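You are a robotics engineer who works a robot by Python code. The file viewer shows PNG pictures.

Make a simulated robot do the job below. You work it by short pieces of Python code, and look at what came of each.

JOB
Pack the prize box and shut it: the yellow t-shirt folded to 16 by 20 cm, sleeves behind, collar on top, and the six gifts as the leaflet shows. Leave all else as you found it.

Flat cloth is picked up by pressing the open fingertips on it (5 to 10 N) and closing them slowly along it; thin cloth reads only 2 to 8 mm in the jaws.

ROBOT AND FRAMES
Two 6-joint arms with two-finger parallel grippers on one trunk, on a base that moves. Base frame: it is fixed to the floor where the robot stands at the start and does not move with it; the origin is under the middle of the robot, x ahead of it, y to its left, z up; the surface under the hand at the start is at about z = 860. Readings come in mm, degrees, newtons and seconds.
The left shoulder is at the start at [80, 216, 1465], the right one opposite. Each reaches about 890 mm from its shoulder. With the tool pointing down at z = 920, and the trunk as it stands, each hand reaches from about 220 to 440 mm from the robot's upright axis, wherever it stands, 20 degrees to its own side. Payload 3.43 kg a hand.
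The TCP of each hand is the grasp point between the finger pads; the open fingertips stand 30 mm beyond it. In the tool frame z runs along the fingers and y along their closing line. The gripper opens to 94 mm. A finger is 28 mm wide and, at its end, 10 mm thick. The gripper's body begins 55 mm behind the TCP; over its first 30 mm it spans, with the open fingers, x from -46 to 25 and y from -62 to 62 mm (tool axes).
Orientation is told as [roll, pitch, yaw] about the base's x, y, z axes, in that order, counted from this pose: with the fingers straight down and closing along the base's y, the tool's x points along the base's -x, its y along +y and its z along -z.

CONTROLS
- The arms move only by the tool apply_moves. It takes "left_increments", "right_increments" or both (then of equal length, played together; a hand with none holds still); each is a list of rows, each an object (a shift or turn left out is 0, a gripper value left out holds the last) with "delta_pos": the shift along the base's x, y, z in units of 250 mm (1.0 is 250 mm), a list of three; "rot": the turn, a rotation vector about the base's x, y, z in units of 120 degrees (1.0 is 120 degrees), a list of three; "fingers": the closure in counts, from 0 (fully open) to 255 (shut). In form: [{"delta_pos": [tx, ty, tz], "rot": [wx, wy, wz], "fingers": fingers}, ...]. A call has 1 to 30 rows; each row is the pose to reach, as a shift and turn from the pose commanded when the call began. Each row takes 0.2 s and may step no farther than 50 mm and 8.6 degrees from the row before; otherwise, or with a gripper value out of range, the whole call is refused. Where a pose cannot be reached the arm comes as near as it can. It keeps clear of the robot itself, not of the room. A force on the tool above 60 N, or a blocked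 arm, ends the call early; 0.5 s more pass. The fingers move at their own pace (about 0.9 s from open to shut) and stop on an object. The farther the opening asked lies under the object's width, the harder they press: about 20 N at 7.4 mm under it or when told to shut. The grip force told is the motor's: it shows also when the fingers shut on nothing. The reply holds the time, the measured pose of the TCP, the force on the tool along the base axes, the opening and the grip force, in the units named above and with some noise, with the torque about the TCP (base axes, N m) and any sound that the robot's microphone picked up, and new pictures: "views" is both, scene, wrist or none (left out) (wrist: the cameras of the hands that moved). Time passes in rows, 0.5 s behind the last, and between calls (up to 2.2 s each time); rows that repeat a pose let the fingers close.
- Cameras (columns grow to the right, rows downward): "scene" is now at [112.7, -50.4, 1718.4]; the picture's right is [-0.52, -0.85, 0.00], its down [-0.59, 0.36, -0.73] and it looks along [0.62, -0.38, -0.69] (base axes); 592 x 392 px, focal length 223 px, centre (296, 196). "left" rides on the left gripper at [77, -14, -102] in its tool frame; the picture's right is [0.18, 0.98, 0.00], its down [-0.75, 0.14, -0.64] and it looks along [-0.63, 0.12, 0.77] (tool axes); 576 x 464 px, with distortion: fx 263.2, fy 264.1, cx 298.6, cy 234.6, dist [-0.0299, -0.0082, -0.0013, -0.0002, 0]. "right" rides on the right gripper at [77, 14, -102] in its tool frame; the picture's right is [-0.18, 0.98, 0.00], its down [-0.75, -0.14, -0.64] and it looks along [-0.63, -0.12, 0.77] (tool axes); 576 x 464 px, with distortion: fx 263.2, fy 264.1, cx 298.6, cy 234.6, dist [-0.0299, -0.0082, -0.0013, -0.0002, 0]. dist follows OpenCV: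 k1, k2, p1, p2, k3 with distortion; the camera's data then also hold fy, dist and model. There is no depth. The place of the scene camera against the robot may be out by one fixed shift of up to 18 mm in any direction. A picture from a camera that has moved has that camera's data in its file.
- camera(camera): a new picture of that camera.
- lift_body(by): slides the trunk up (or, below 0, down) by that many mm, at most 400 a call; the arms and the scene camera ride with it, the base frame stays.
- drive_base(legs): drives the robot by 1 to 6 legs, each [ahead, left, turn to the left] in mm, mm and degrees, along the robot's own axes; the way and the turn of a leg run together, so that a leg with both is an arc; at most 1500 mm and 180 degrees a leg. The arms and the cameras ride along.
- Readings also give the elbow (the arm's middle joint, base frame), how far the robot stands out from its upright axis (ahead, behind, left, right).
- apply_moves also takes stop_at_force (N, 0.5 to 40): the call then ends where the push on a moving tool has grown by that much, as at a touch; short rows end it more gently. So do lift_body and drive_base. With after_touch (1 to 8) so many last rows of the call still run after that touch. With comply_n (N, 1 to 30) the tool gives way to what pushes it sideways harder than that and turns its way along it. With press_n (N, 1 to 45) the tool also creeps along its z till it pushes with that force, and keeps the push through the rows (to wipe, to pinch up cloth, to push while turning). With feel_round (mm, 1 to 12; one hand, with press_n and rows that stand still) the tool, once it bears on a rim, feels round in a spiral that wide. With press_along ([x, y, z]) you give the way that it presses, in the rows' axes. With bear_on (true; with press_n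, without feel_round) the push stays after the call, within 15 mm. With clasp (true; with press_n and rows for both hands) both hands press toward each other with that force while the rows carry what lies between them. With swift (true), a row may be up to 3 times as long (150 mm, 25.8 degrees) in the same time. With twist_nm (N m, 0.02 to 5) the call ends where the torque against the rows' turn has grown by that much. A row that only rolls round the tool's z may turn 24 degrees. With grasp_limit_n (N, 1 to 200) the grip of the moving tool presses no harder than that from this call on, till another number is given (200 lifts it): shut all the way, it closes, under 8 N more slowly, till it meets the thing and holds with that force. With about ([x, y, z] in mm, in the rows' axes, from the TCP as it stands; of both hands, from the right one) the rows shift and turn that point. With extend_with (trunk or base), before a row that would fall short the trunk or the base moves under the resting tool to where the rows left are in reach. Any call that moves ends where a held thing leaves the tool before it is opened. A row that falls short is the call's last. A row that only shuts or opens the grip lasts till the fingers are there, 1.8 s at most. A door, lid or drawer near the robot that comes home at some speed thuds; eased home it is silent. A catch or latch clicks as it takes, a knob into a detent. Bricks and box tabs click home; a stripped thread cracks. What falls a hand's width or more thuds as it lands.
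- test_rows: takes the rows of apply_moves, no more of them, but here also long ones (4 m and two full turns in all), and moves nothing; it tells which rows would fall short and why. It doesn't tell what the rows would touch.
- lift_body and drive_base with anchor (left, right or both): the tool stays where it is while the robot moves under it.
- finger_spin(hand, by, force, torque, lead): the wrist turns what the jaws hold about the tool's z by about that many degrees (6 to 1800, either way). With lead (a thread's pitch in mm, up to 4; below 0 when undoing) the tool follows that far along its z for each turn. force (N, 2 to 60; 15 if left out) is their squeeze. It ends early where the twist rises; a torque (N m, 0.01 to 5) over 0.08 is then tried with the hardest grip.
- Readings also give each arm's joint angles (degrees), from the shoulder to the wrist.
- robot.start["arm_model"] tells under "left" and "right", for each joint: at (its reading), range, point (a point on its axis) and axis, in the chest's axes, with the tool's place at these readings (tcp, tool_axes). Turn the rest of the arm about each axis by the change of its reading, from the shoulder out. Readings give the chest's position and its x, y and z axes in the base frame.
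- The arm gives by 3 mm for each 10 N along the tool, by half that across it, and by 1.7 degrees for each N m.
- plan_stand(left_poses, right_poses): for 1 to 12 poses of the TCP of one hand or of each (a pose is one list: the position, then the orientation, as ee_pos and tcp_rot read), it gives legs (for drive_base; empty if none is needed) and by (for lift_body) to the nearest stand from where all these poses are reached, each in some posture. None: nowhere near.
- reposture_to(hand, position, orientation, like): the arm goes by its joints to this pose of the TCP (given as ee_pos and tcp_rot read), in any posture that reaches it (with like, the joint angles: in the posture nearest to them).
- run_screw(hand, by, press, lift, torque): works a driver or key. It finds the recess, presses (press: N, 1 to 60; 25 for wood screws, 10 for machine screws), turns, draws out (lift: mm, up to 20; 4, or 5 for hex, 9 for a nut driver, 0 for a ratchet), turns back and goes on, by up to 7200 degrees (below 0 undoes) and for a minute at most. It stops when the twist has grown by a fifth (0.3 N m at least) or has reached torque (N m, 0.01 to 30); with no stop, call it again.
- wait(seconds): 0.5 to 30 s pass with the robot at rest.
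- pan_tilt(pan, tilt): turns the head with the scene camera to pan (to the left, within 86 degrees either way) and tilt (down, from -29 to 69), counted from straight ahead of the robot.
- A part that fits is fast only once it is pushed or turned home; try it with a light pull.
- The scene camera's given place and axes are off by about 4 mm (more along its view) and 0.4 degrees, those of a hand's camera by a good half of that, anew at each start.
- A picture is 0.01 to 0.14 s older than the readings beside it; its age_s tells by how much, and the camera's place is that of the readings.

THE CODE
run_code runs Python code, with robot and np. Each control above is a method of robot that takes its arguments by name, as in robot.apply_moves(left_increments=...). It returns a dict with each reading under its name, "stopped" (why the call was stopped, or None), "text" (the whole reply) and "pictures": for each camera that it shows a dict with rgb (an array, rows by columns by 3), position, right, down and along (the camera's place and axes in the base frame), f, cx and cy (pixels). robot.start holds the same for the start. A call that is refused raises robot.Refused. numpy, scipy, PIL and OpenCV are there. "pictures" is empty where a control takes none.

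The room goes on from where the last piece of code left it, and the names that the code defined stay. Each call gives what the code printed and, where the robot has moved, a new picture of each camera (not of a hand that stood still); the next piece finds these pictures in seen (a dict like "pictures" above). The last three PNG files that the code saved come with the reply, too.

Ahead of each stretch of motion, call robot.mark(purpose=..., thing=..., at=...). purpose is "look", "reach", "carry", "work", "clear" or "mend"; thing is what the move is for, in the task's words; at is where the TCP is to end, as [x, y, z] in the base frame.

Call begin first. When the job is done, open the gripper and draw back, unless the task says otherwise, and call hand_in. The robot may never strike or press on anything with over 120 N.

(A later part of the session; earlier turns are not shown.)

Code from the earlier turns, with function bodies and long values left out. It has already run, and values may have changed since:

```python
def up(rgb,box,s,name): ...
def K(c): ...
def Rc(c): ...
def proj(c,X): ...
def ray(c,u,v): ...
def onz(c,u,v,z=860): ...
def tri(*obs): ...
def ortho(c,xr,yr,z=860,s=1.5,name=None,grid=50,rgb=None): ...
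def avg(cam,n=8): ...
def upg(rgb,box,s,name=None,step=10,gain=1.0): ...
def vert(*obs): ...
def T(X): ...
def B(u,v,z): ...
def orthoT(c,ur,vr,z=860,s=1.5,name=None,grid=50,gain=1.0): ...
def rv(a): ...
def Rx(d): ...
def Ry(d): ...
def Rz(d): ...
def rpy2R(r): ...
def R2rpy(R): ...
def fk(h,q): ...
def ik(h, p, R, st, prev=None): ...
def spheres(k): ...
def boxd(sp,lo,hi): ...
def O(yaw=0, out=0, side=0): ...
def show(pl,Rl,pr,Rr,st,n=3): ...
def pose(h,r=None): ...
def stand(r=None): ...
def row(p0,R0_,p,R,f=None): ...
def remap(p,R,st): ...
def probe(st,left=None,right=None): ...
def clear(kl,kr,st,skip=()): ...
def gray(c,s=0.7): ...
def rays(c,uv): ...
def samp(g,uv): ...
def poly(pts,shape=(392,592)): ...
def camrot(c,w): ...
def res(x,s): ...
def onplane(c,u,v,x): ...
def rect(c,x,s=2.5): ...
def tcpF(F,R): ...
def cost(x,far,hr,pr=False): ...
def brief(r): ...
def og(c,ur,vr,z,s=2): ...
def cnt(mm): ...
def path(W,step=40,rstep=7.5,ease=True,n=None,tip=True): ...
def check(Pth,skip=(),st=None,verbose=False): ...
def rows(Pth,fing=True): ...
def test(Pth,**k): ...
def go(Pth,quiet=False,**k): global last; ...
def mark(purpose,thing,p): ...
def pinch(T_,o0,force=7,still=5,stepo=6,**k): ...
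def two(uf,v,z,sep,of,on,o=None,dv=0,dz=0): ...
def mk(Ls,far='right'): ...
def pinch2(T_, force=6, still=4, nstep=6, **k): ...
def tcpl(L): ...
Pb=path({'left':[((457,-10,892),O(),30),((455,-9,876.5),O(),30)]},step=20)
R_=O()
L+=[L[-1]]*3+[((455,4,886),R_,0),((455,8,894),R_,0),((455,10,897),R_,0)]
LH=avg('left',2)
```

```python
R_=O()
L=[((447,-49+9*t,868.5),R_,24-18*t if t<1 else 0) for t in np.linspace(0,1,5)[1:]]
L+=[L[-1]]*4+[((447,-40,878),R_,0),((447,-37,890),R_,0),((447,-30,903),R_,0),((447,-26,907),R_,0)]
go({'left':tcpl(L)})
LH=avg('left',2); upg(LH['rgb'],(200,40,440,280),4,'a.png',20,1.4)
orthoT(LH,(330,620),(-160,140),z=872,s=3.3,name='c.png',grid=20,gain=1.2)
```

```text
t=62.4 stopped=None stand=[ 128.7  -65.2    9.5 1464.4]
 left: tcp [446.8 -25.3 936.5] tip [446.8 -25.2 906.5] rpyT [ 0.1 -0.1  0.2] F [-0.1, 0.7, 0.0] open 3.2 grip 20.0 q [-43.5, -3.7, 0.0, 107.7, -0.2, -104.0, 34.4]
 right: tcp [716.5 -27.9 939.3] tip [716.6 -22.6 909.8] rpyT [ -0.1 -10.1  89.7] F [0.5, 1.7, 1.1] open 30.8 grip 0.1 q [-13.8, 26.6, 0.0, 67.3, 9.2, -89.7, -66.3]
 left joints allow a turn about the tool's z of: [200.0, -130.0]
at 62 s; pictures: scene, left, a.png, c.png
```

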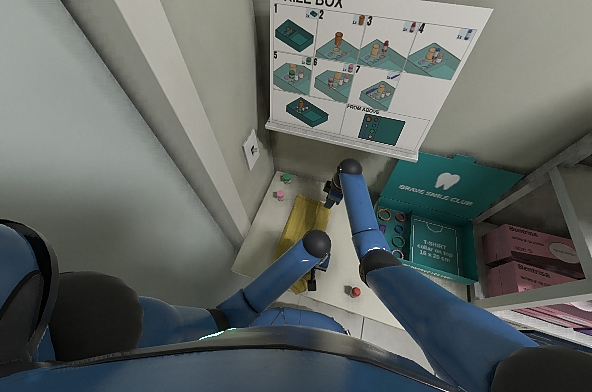

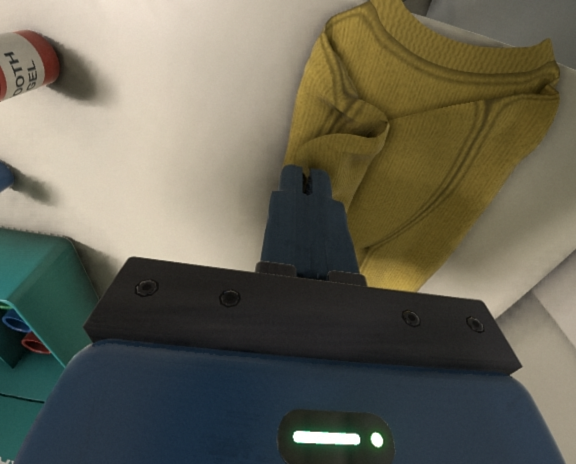

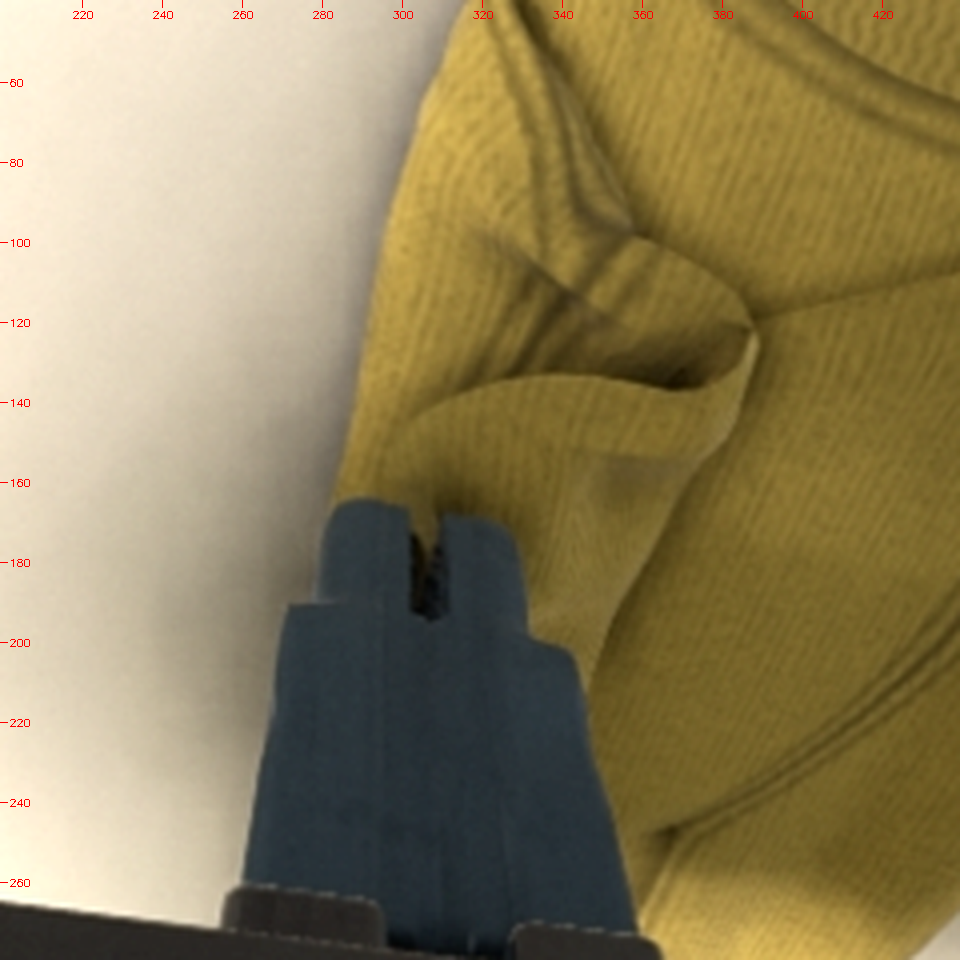

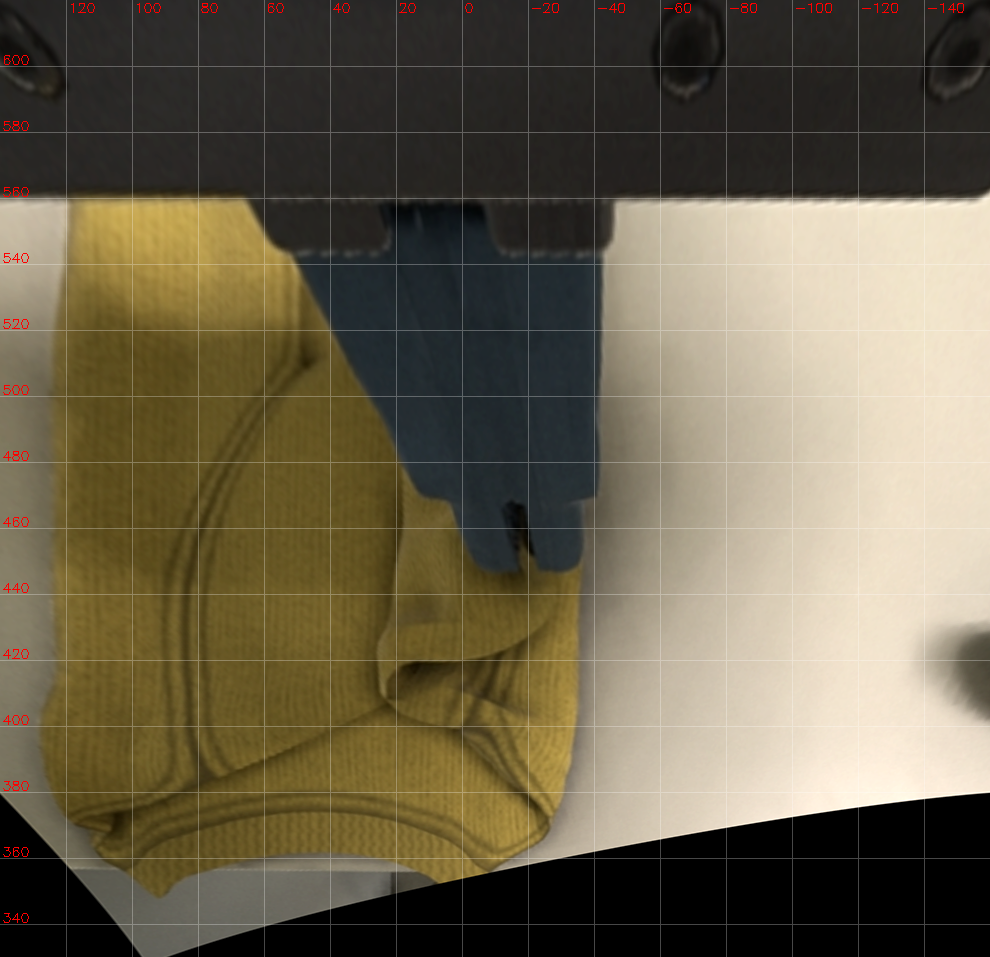

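```python
mark("work","yellow t-shirt's sleeve",(445,97,912))
Rl=O(0,0,-24)
Pb=path({'left':[((446,15,920),O(0,0,-8)),((445,58,908),O(0,0,-17)),((444,86,885),Rl)]},step=16,rstep=5)
Pb['left']+=tcpl([((444,88,887),Rl,22),((444,90,890),Rl,24),((444,91,892),Rl,24),((444,94,903),Rl,26),((448,96,922),O(-5,0,-21),28),((455,97,932),O(-11,0,-19),30)])
check(Pb); go(Pb)
LH=avg('left',2)
S8=avg('scene',4); orthoT(S8,(300,880),(-350,300),z=868,s=1.7,name='b.png',gain=1.2)
orthoT(LH,(330,620),(-120,180),z=872,s=3.3,name='c.png',grid=20,gain=1.2)
RG=avg('right',2); orthoT(RG,(540,800),(-120,180),z=870,s=3.3,name='a.png',grid=20,gain=1.3)
```

```text
rows 16 margins {'left': (np.float64(8.9), 15, [-7.0, -11.0, 0.0, 117.0, 20.0, -106.0, -8.0])} jump 5 [('l-wallL', (31, 13)), ('r-ledge', (47, 15)), ('r-back', (58, 15)), ('arms', (70, 0))]
t=66.2 stopped=None stand=[ 129.2  -65.3    9.5 1464.4]
 left: tcp [454.9 106.  960.6] tip [454.8  96.3 932.2] rpyT [-18.6  -3.5 -10.8] F [0.4, 0.0, 0.4] open 30.0 grip 0.0 q [-6.7, -11.0, 0.0, 117.2, 19.7, -106.3, -8.3]
 right: tcp [716.8 -28.1 939.1] tip [716.9 -22.8 909.6] rpyT [ -0.1 -10.1  89.6] F [0.5, 1.7, 1.0] open 30.8 grip 0.0 q [-13.8, 26.6, 0.0, 67.3, 9.2, -89.7, -66.3]
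 left joints allow a turn about the tool's z of: [160.0, -180.0]
at 66 s; pictures: scene, left, b.png, c.png, a.png
```

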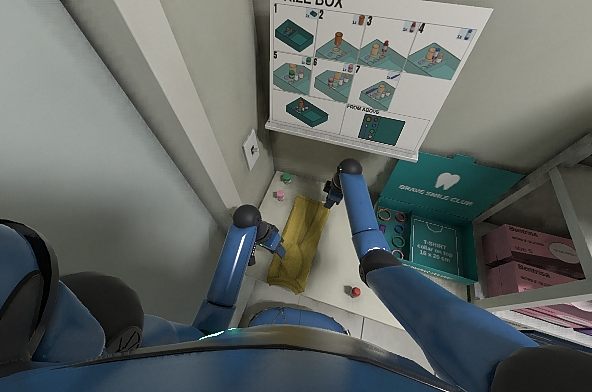

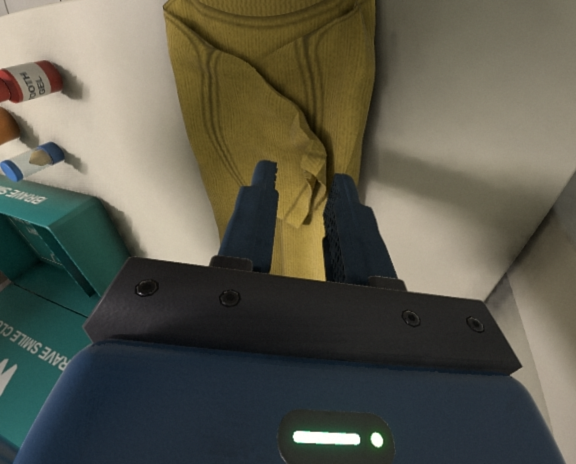

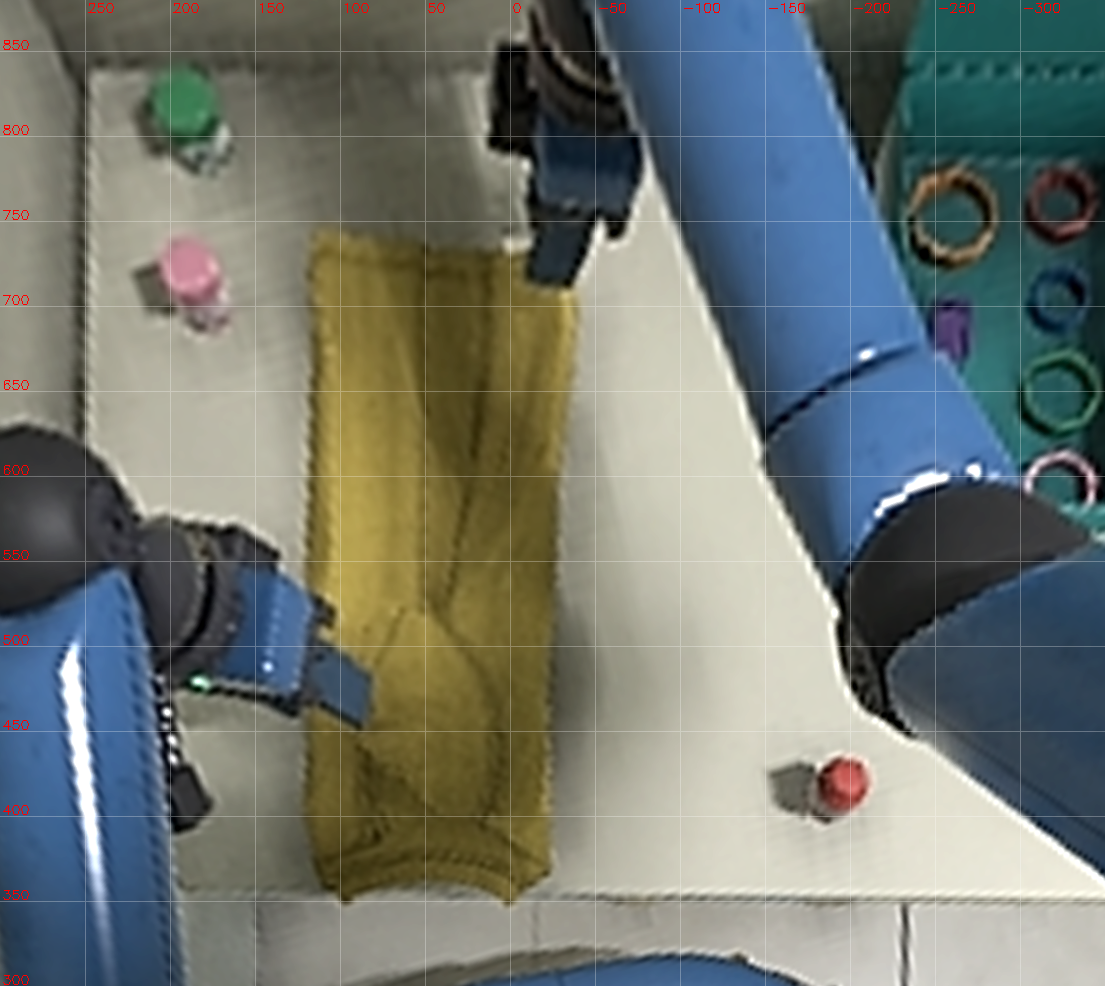

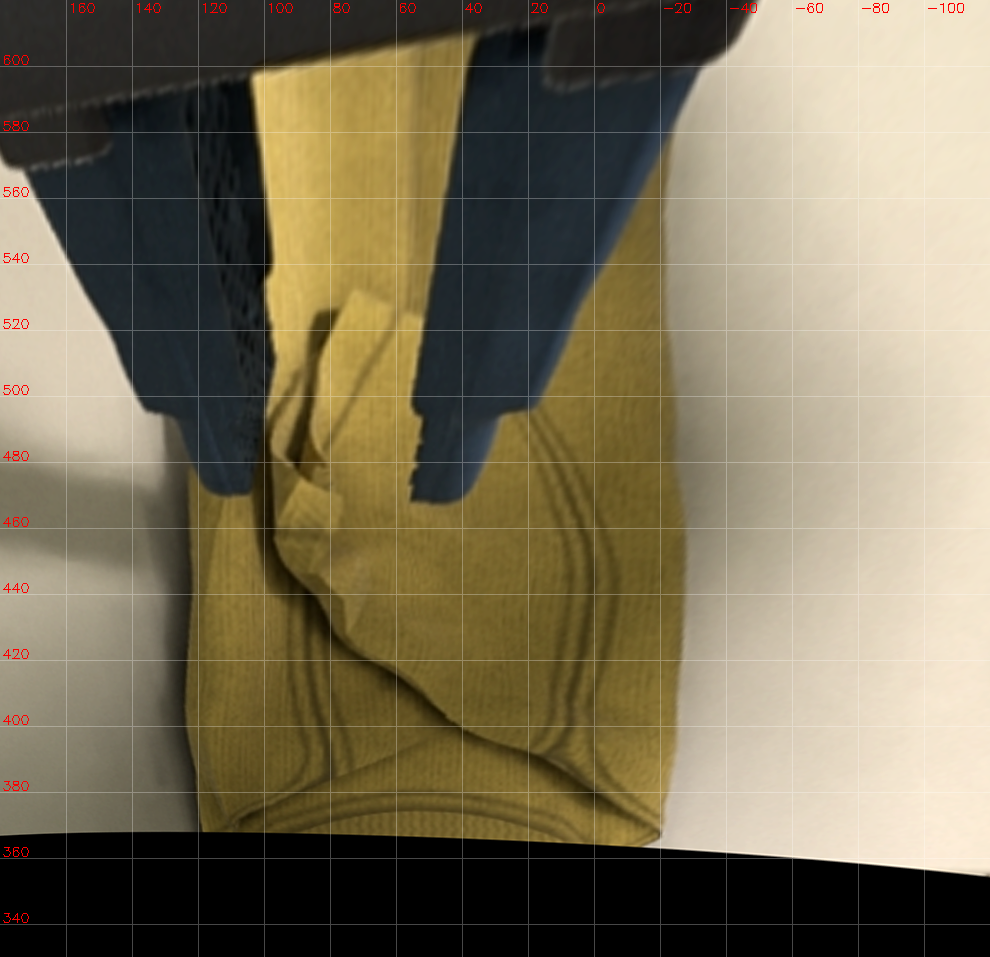

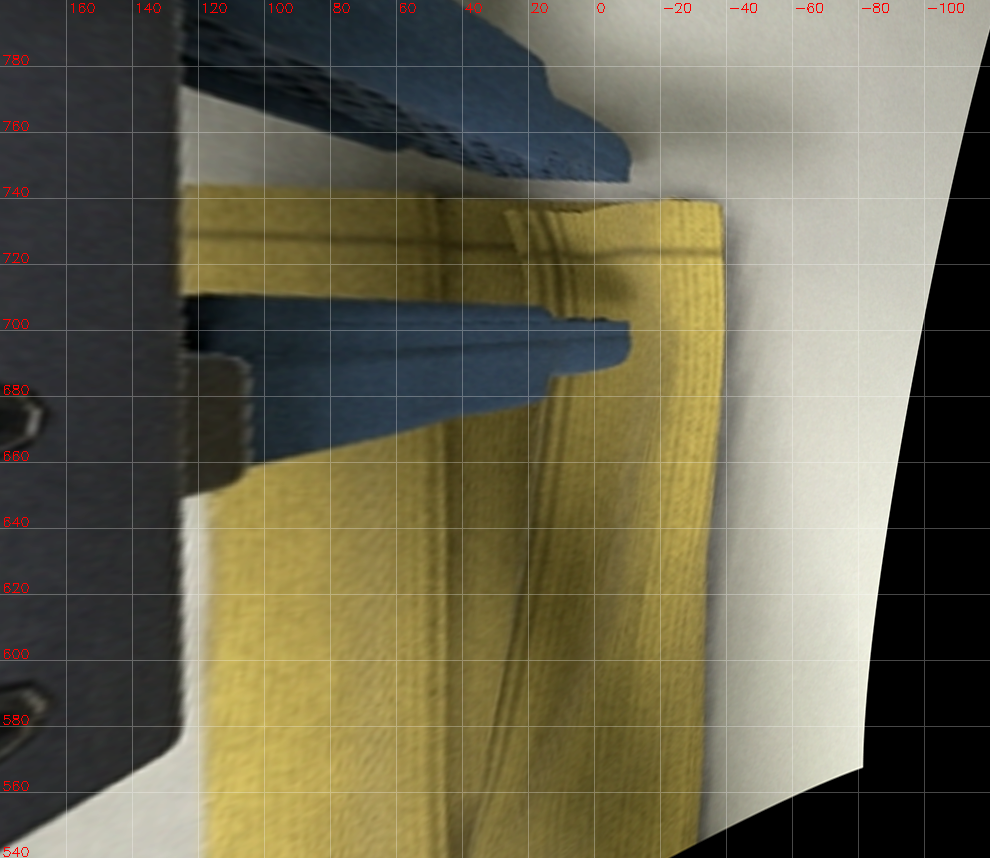

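```python
mark("work","yellow t-shirt's side folds",(556,45,897))
Pb=path({'left':[((530,55,905),O(-3,0,-5),62),((556,45,882),O(),66),((556,45,869),O(),66)]},step=28,rstep=6)
check(Pb); go(Pb,quiet=True)
L=[((556,45,868),O(),66)]*3+[((556,45,868),O(),o) for o in (72,78,84,89,94)]+[((556,45,868),O(),94)]
go({'left':tcpl(L)},press_n=4)
LH=avg('left',2); orthoT(LH,(380,680),(-120,180),z=870,s=3.3,name='c.png',grid=20,gain=1.2)
S8=avg('scene',4); orthoT(S8,(300,880),(-350,300),z=868,s=1.7,name='b.png',gain=1.2)
```

```text
rows 7 margins {'left': (np.float64(9.3), 0, [-10.0, -9.0, 0.0, 115.0, 17.0, -106.0, -4.0])} jump 7 [('r-ledge', (47, 0)), ('r-back', (57, 0)), ('arms', (57, 5)), ('l-wallL', (58, 0))]
t=70.4 stopped=None stand=[ 128.6  -65.4    9.5 1464.4]
 left: tcp [556.   45.1 894.9] tip [556.2  45.  864.9] rpyT [-0.1 -0.2  0.2] F [-2.1, 0.7, 3.2] open 93.2 grip 0.0 q [-25.9, 6.8, 0.0, 88.3, 0.1, -94.9, 16.9]
 right: tcp [716.4 -28.1 939.3] tip [716.5 -22.9 909.8] rpyT [ -0.2 -10.1  89.7] F [0.3, 1.6, 1.2] open 30.8 grip 0.1 q [-13.8, 26.6, 0.0, 67.2, 9.2, -89.7, -66.3]
 left joints allow a turn about the tool's z of: [180.0, -150.0]
at 70 s; pictures: scene, left, c.png, b.png
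```

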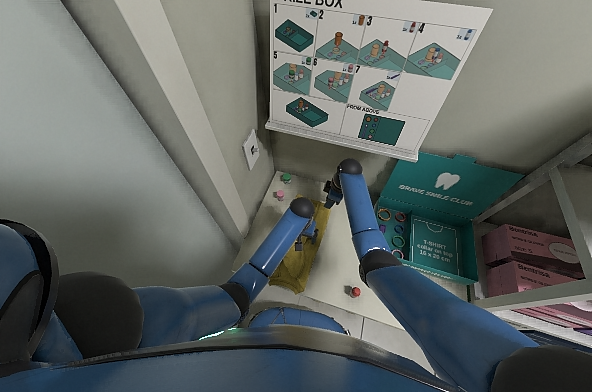

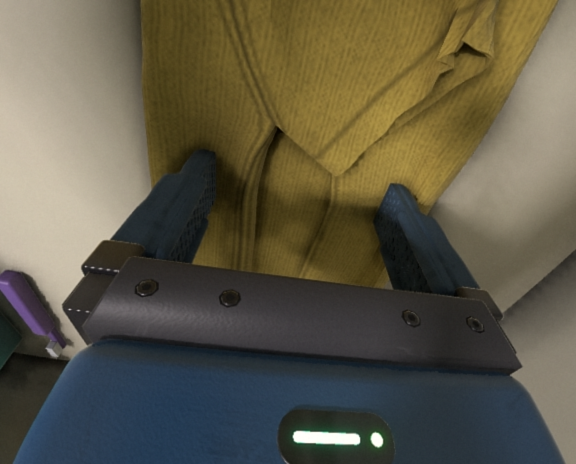

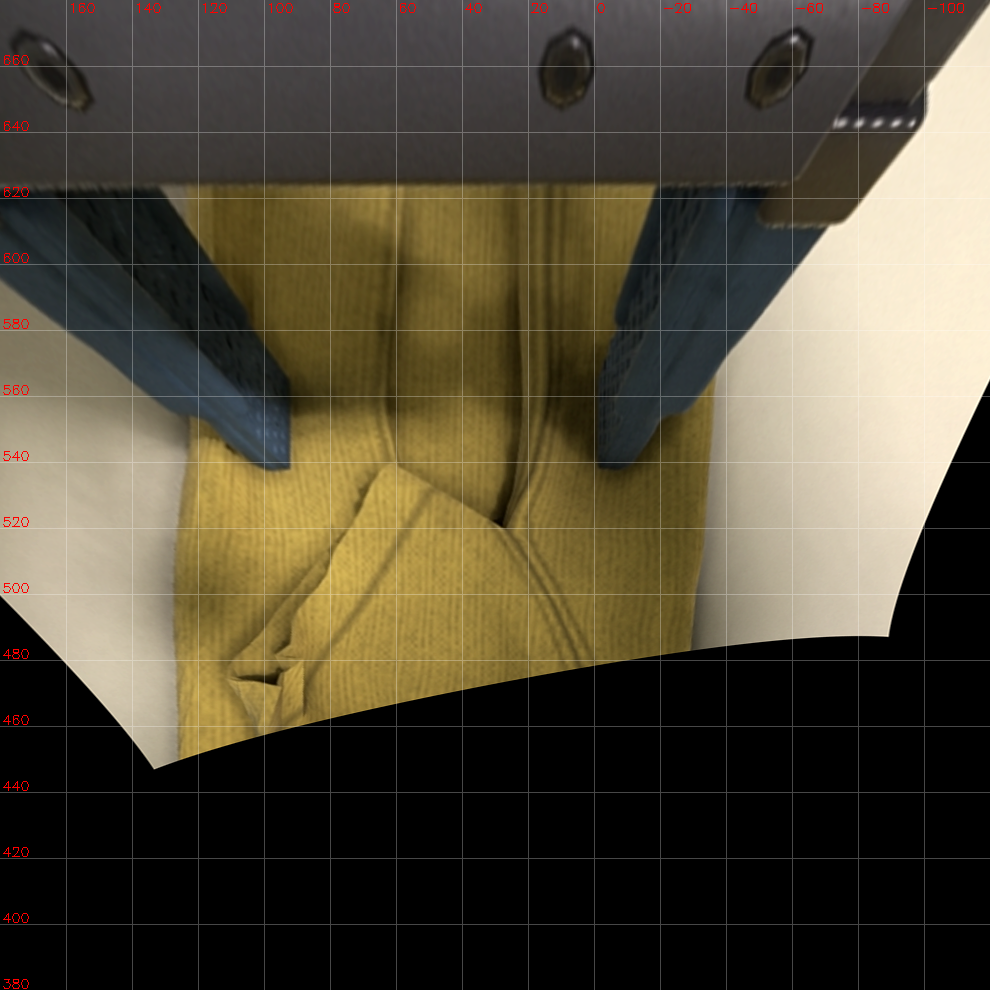

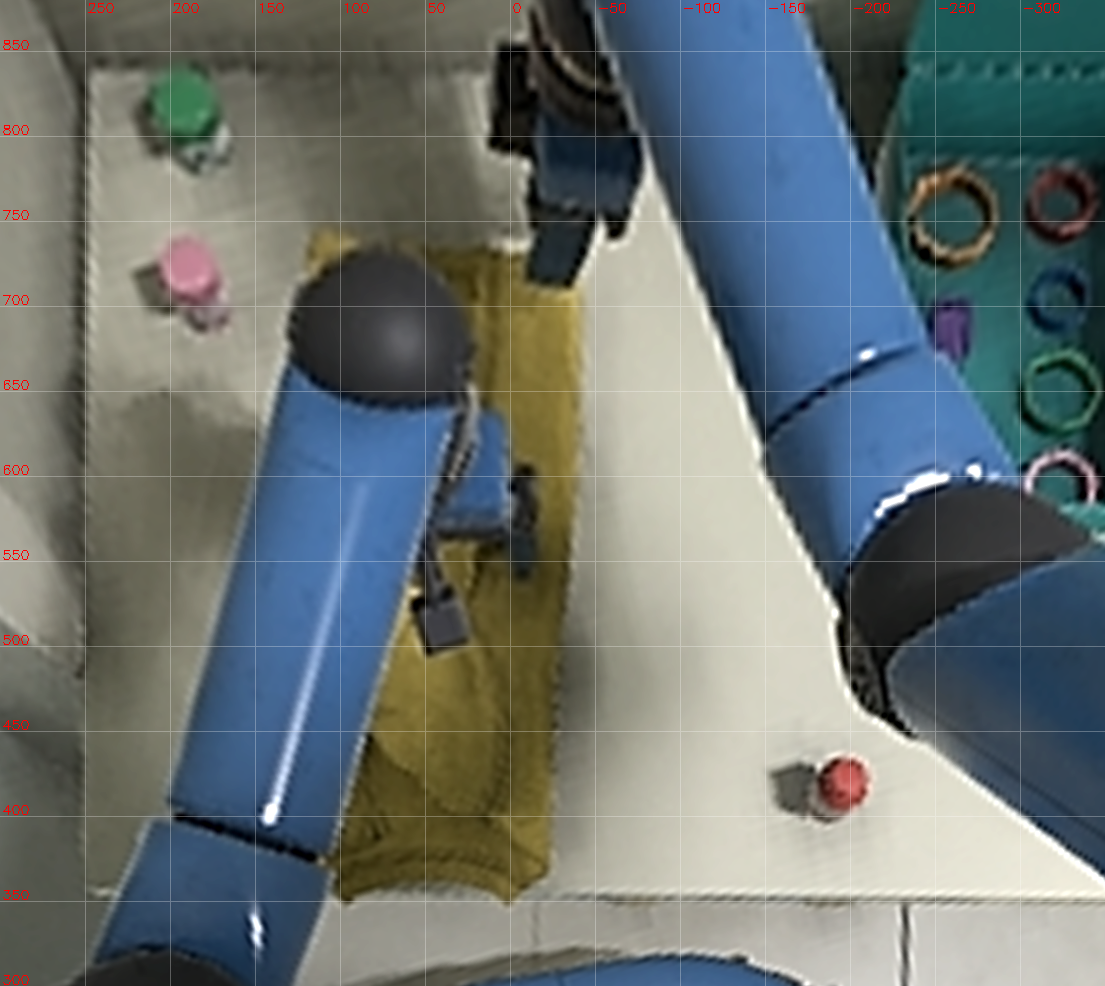

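```python
mark("reach","yellow t-shirt's hem",(719,107,916))
Pb=path({'left':[((560,47,893),O(-3,0,0),90),((650,85,912),O(-50,3,-3),50),((716,106,900),O(-86,1,-3),30),((719,107,886),O(-90,0,-3),30)],
         'right':[((716.5,-23,909),O(90,0,9.5),30),((716,-23,903),O(90,0,7),30),((715,-23,894),O(90,0,4),30),((715,-23,886),O(90,0,3),30)]},step=30,rstep=8)
test(Pb)
```

```text
rows 14 margins {'left': (np.float64(14.7), 1, [-25.0, 9.0, 0.0, 92.0, 0.0, -100.0, 8.0]), 'right': (np.float64(25.1), 1, [-14.0, 27.0, 0.0, 67.0, 8.0, -90.0, -66.0])} jump 9 [('l-switch', (23, 11)), ('l-wallL', (33, 13)), ('arms', (35, 8)), ('r-ledge', (47, 0))]
every row is in reach
at 70 s; pictures: scene
```

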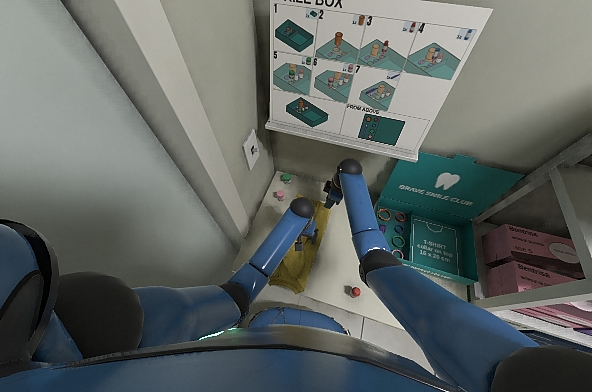

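```python
Pb=path({'left':[((560,47,893),O(-3,0,0),90),((650,82,908),O(-50,3,0),50),((716,105,897),O(-86,1,0),30),((719,107,886),O(-90,0,0),30)],
         'right':[((716.5,-23,909),O(90,0,9.5),30),((716,-23,903),O(90,0,7),30),((715,-23,894),O(90,0,4),30),((715,-23,886),O(90,0,4),30)]},step=30,rstep=8)
check(Pb); go(Pb)
LH=avg('left',2); RG=avg('right',2)
orthoT(LH,(560,800),(-80,200),z=870,s=3.3,name='a.png',grid=20,gain=1.3)
orthoT(RG,(560,800),(-120,160),z=870,s=3.3,name='b.png',grid=20,gain=1.3)
S8=avg('scene',4); orthoT(S8,(300,880),(-350,300),z=868,s=1.7,name='c.png',gain=1.2)
```

```text
rows 14 margins {'left': (np.float64(14.8), 1, [-25.0, 9.0, 0.0, 92.0, -0.0, -100.0, 8.0]), 'right': (np.float64(25.1), 1, [-14.0, 27.0, 0.0, 67.0, 8.0, -90.0, -66.0])} jump 9 [('arms', (26, 8)), ('l-switch', (29, 12)), ('l-wallL', (40, 13)), ('r-ledge', (47, 0))]
t=73.8 stopped=None stand=[ 128.9  -65.2    9.5 1464.4]
 left: tcp [718.6 107.2 915.2] tip [718.6 107.3 885.2] rpyT [ -0.1   0.2 -90.2] F [0.9, 1.6, 0.3] open 30.4 grip 0.0 q [-14.8, 34.4, 0.0, 50.3, -0.2, -84.8, -84.5]
 right: tcp [714.9 -24.5 916.1] tip [714.8 -22.6 886.2] rpyT [ 0.2 -3.6 90.1] F [1.9, 1.5, 0.7] open 30.8 grip 0.1 q [-16.5, 29.1, 0.0, 59.4, 3.3, -87.2, -64.5]
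 left joints allow a turn about the tool's z of: [80.0, -250.0]
 right joints allow a turn about the tool's z of: [230.0, -100.0]
at 74 s; pictures: scene, right, left, a.png, b.png, c.png
```

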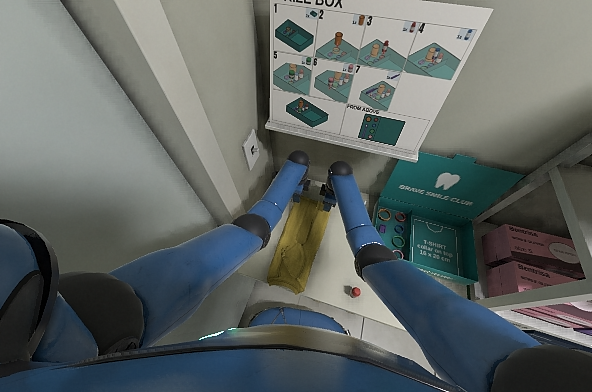

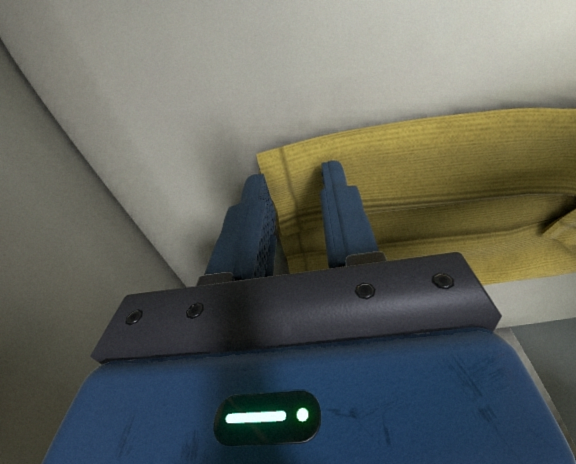

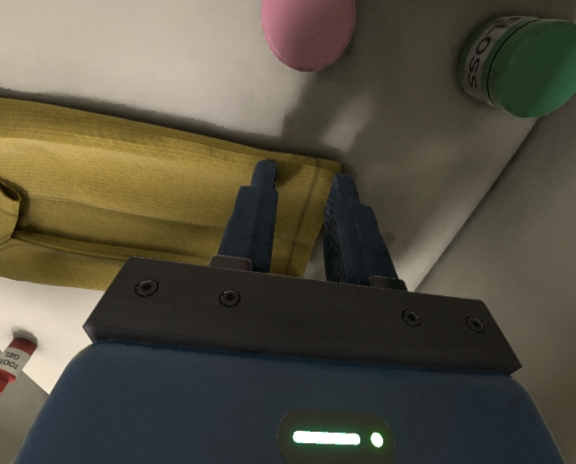

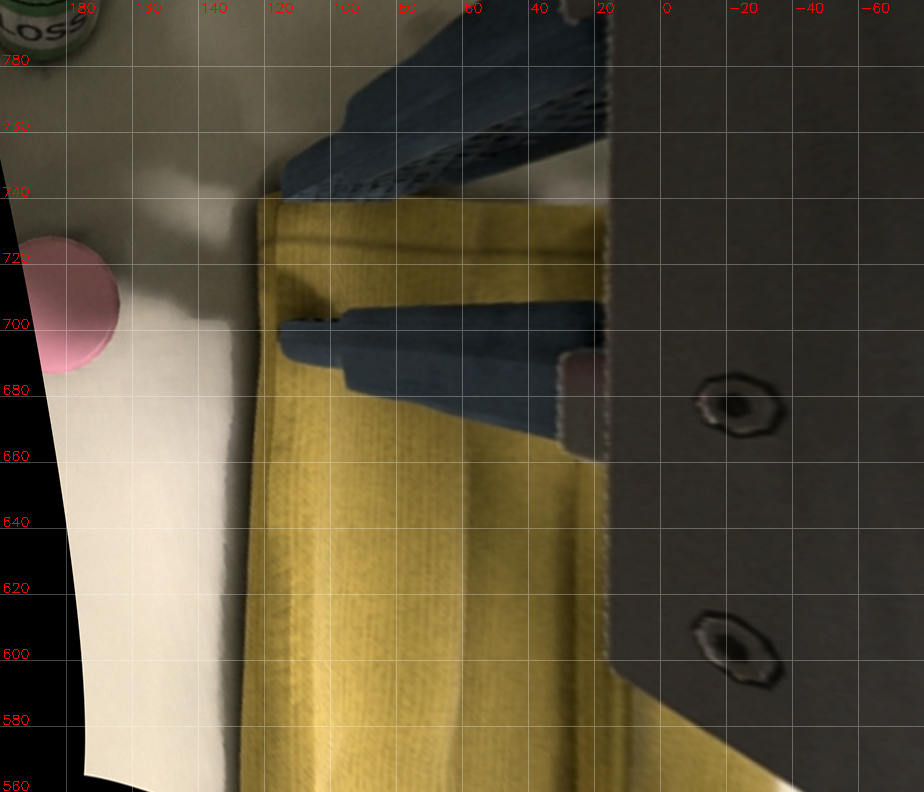

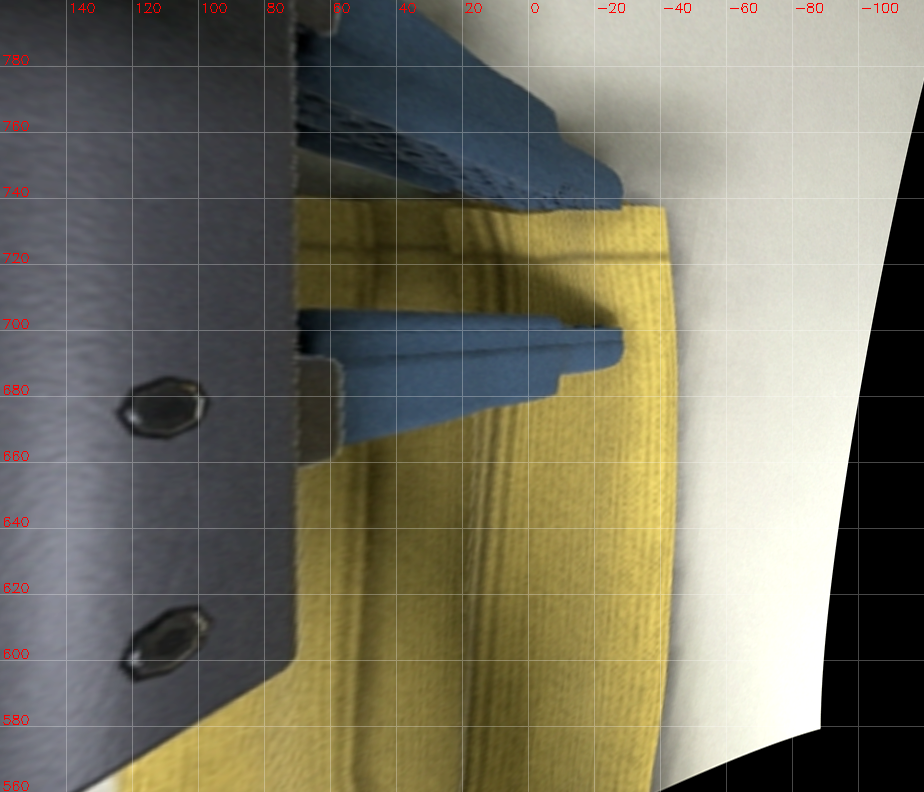

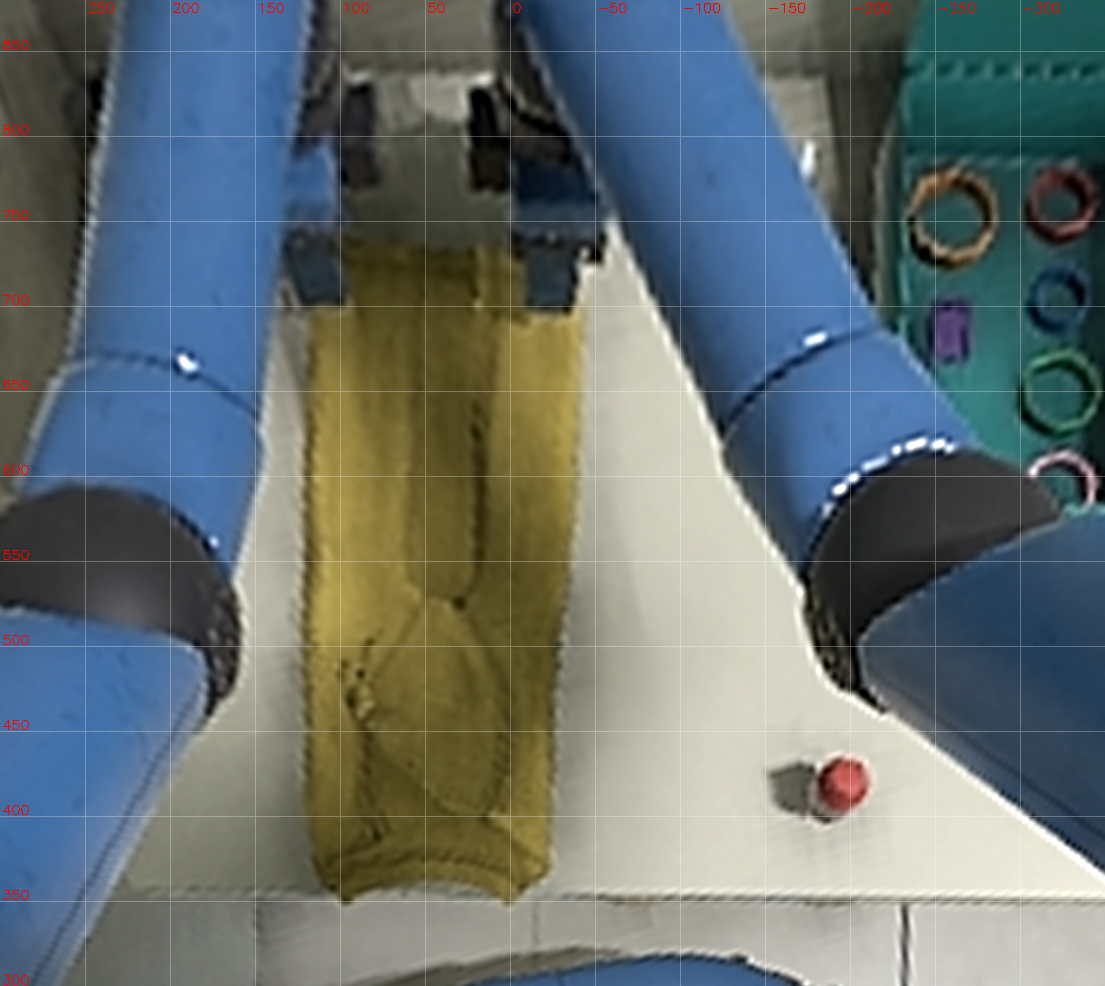

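```python
go(path({'left':[((717,108,868),O(-90,0,0),30)],'right':[((713,-26,868),O(90,0,3),30)]},step=15),quiet=True)
pinch2({'left':((717,108,866),O(-90,0,0),30,(-11,0,0)),'right':((713,-26,866),O(90,0,3),30,(-11,0,0))},force=7,still=5,nstep=6)
LH=avg('left',2); RG=avg('right',2)
upg(LH['rgb'],(200,110,400,270),5,'a.png',20,1.6); upg(RG['rgb'],(220,100,420,260),5,'b.png',20,1.6)
```

```text
t=77.8 stopped=None stand=[ 127.3  -65.6    9.5 1464.4]
 left: tcp [707.1 106.9 896.2] tip [707.4 107.  866.2] rpyT [  0.6   0.2 -90. ] F [2.4, 0.8, 6.8] open 6.8 grip 13.6 q [-15.0, 32.4, 0.0, 50.2, -0.2, -82.1, -84.2]
 right: tcp [702.1 -26.6 894.4] tip [702.2 -24.9 864.5] rpyT [-0.3 -3.3 90.1] F [2.5, 0.5, 6.8] open 4.4 grip 4.7 q [-17.1, 27.3, 0.0, 58.4, 2.8, -84.0, -64.0]
 left joints allow a turn about the tool's z of: [80.0, -250.0]
 right joints allow a turn about the tool's z of: [230.0, -100.0]
at 78 s; pictures: scene, right, left, a.png, b.png
```

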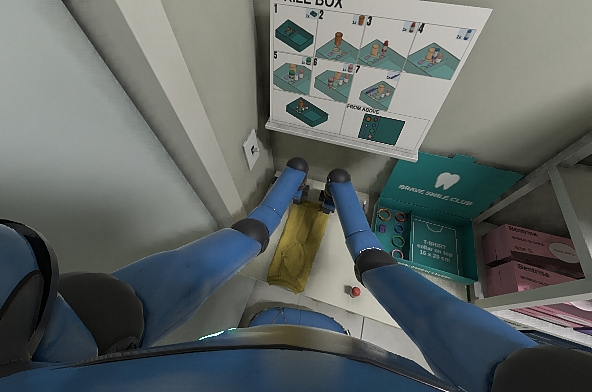

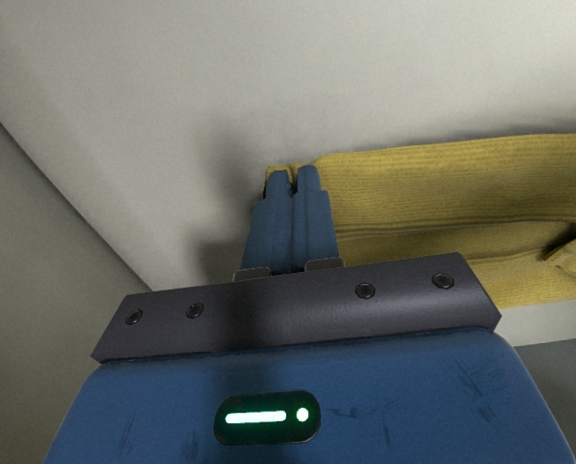

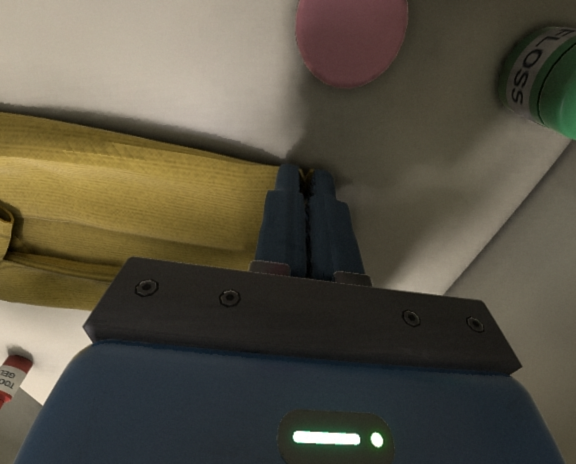

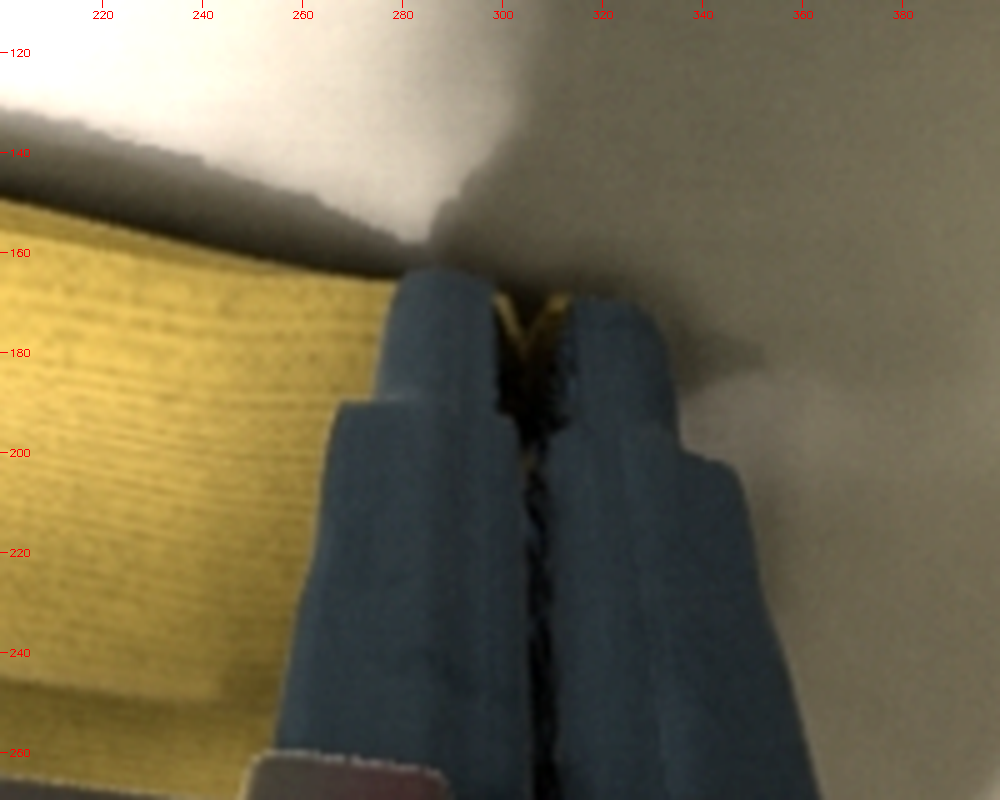

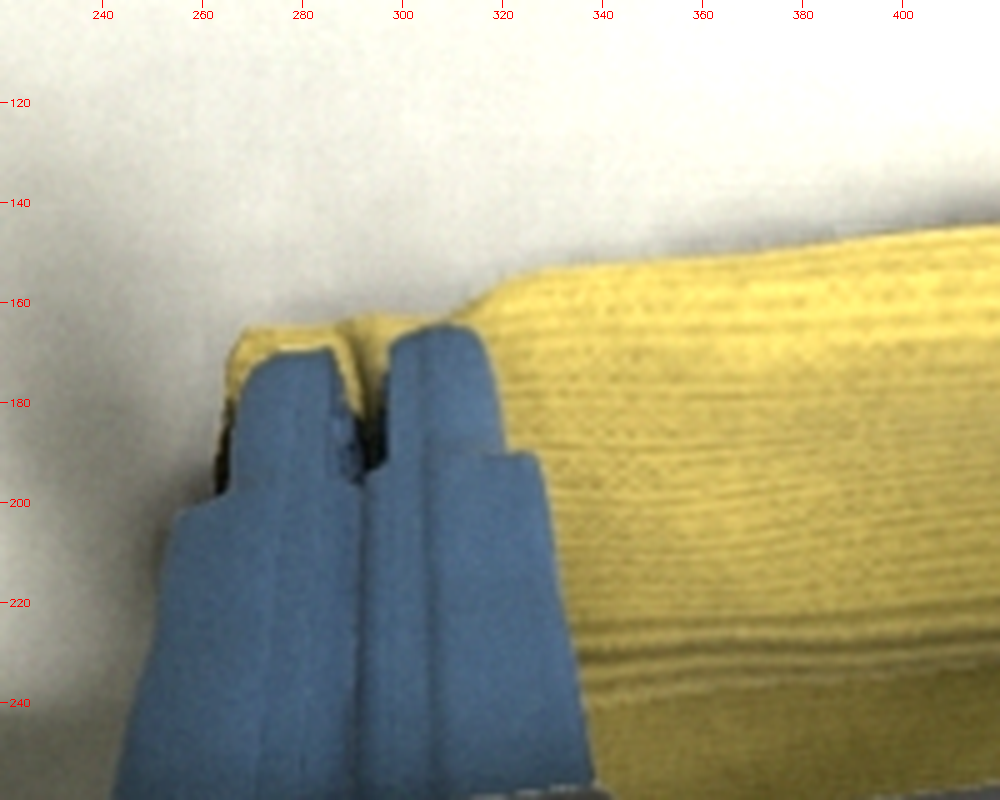

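```python
def hem(u,z,out,dl=4): return ((u+dl,107,z),O(-90,out,0)),((u,-25,z),O(90,out,3))
def mkLR(Ls): return {'left':[a for a,b in Ls],'right':[b for a,b in Ls]}
Pfull=path(mkLR([hem(694,905,6),hem(655,958,10),hem(600,985,14),hem(555,990,16),hem(490,972,17),hem(440,930,17),hem(412,888,17)]),step=22,rstep=5)
test(Pfull)
```

```text
rows 20 margins {'left': (np.float64(13.1), 9, [-18.0, 1.0, 0.0, 117.0, -2.0, -102.0, -82.0]), 'right': (np.float64(11.6), 10, [-34.0, -1.0, 0.0, 118.0, -9.0, -103.0, -49.0])} jump 10 [('l-switch', (21, 2)), ('l-wallL', (40, 9)), ('arms', (42, 19)), ('l-ledge', (43, 3))]
every row is in reach
at 78 s; pictures: scene
```

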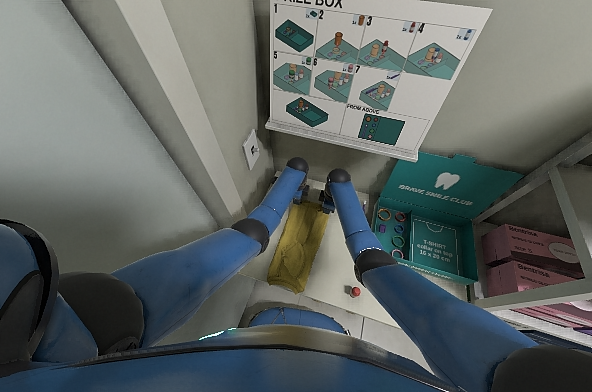

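```python
mark("work","yellow t-shirt",(486,107,1000))
go({h:L[:13] for h,L in Pfull.items()})
S8=avg('scene',4); orthoT(S8,(300,880),(-350,300),z=868,s=1.7,name='c.png',gain=1.2)
```

```text
t=80.8 stopped=None stand=[ 127.5  -65.4    9.5 1464.4]
 left: tcp [ 497.1  107.5 1003.2] tip [505.5 107.5 974.4] rpyT [ 16.2   0.1 -89.9] F [2.4, 0.4, -0.9] open 4.4 grip 19.8 q [-20.4, -10.8, 0.0, 125.3, -3.2, -98.7, -79.7]
 right: tcp [ 494.3  -27.4 1004.1] tip [502.9 -26.  975.4] rpyT [-16.5  -3.   89.6] F [2.7, 0.7, 0.1] open 2.4 grip 20.0 q [-40.3, -6.4, 0.0, 121.3, -10.8, -101.7, -43.2]
 left joints allow a turn about the tool's z of: [90.0, -250.0]
 right joints allow a turn about the tool's z of: [210.0, -120.0]
at 81 s; pictures: scene, right, left, c.png
```

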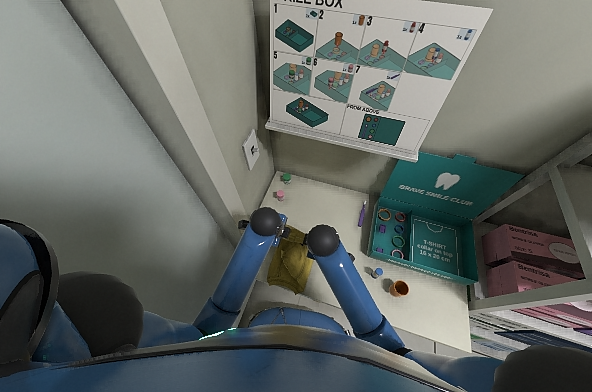

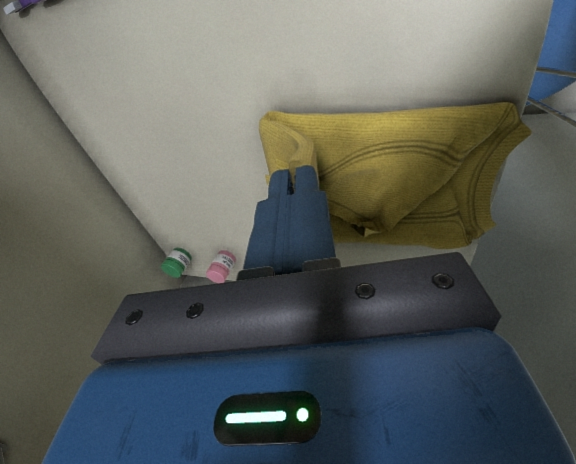

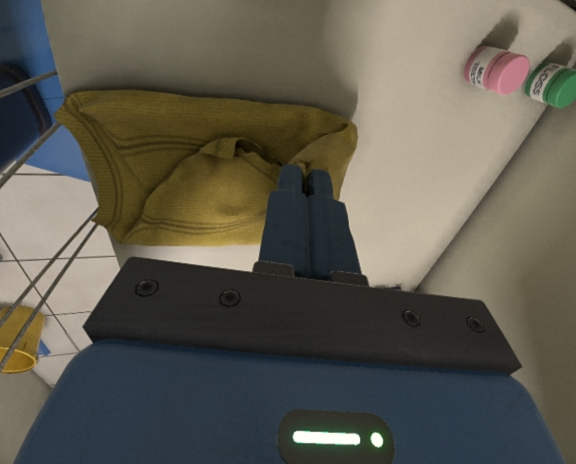

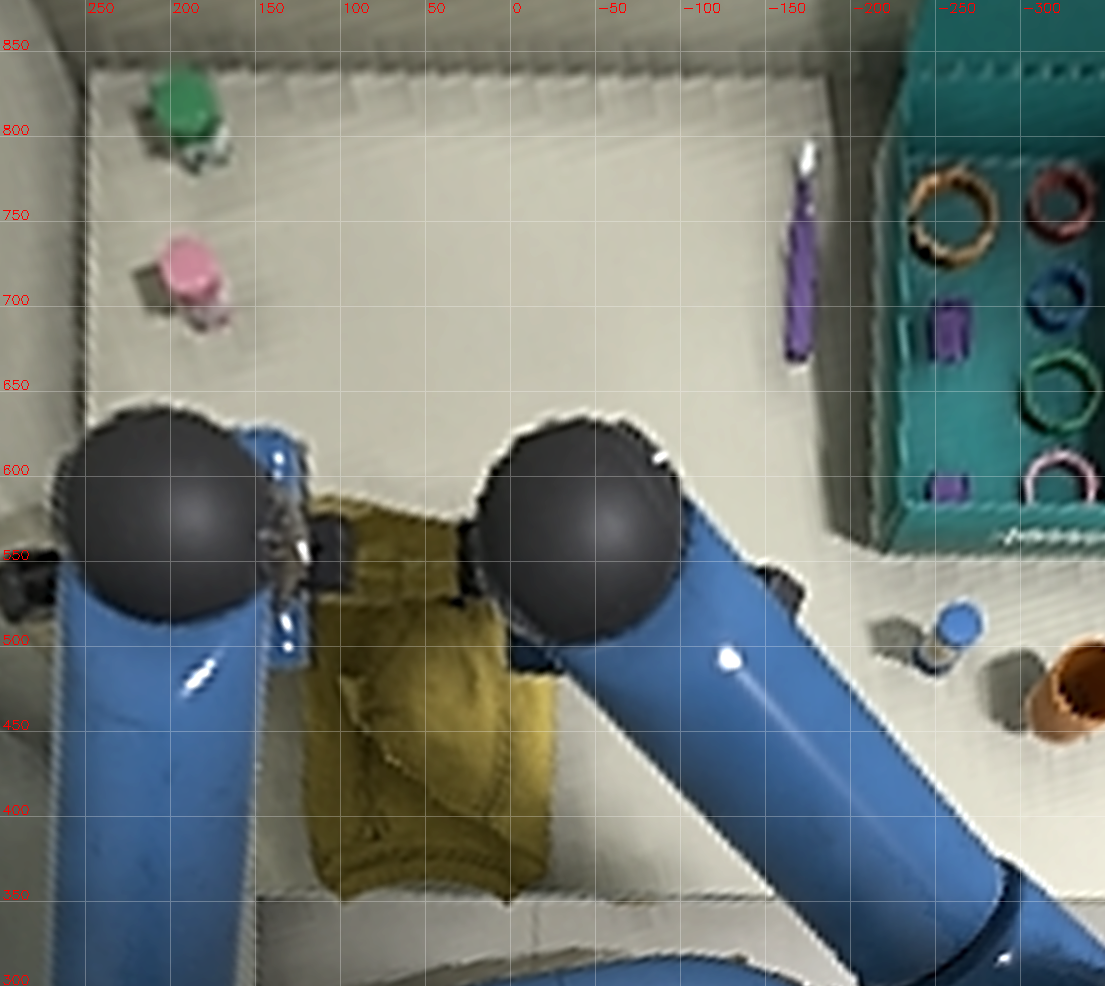

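```python
LH=avg('left',2); RG=avg('right',2)
orthoT(LH,(330,640),(-100,200),z=870,s=3,name='a.png',grid=20,gain=1.5)
orthoT(RG,(330,640),(-120,180),z=870,s=3,name='b.png',grid=20,gain=1.4)
```

```text
at 82 s; pictures: a.png, b.png
```

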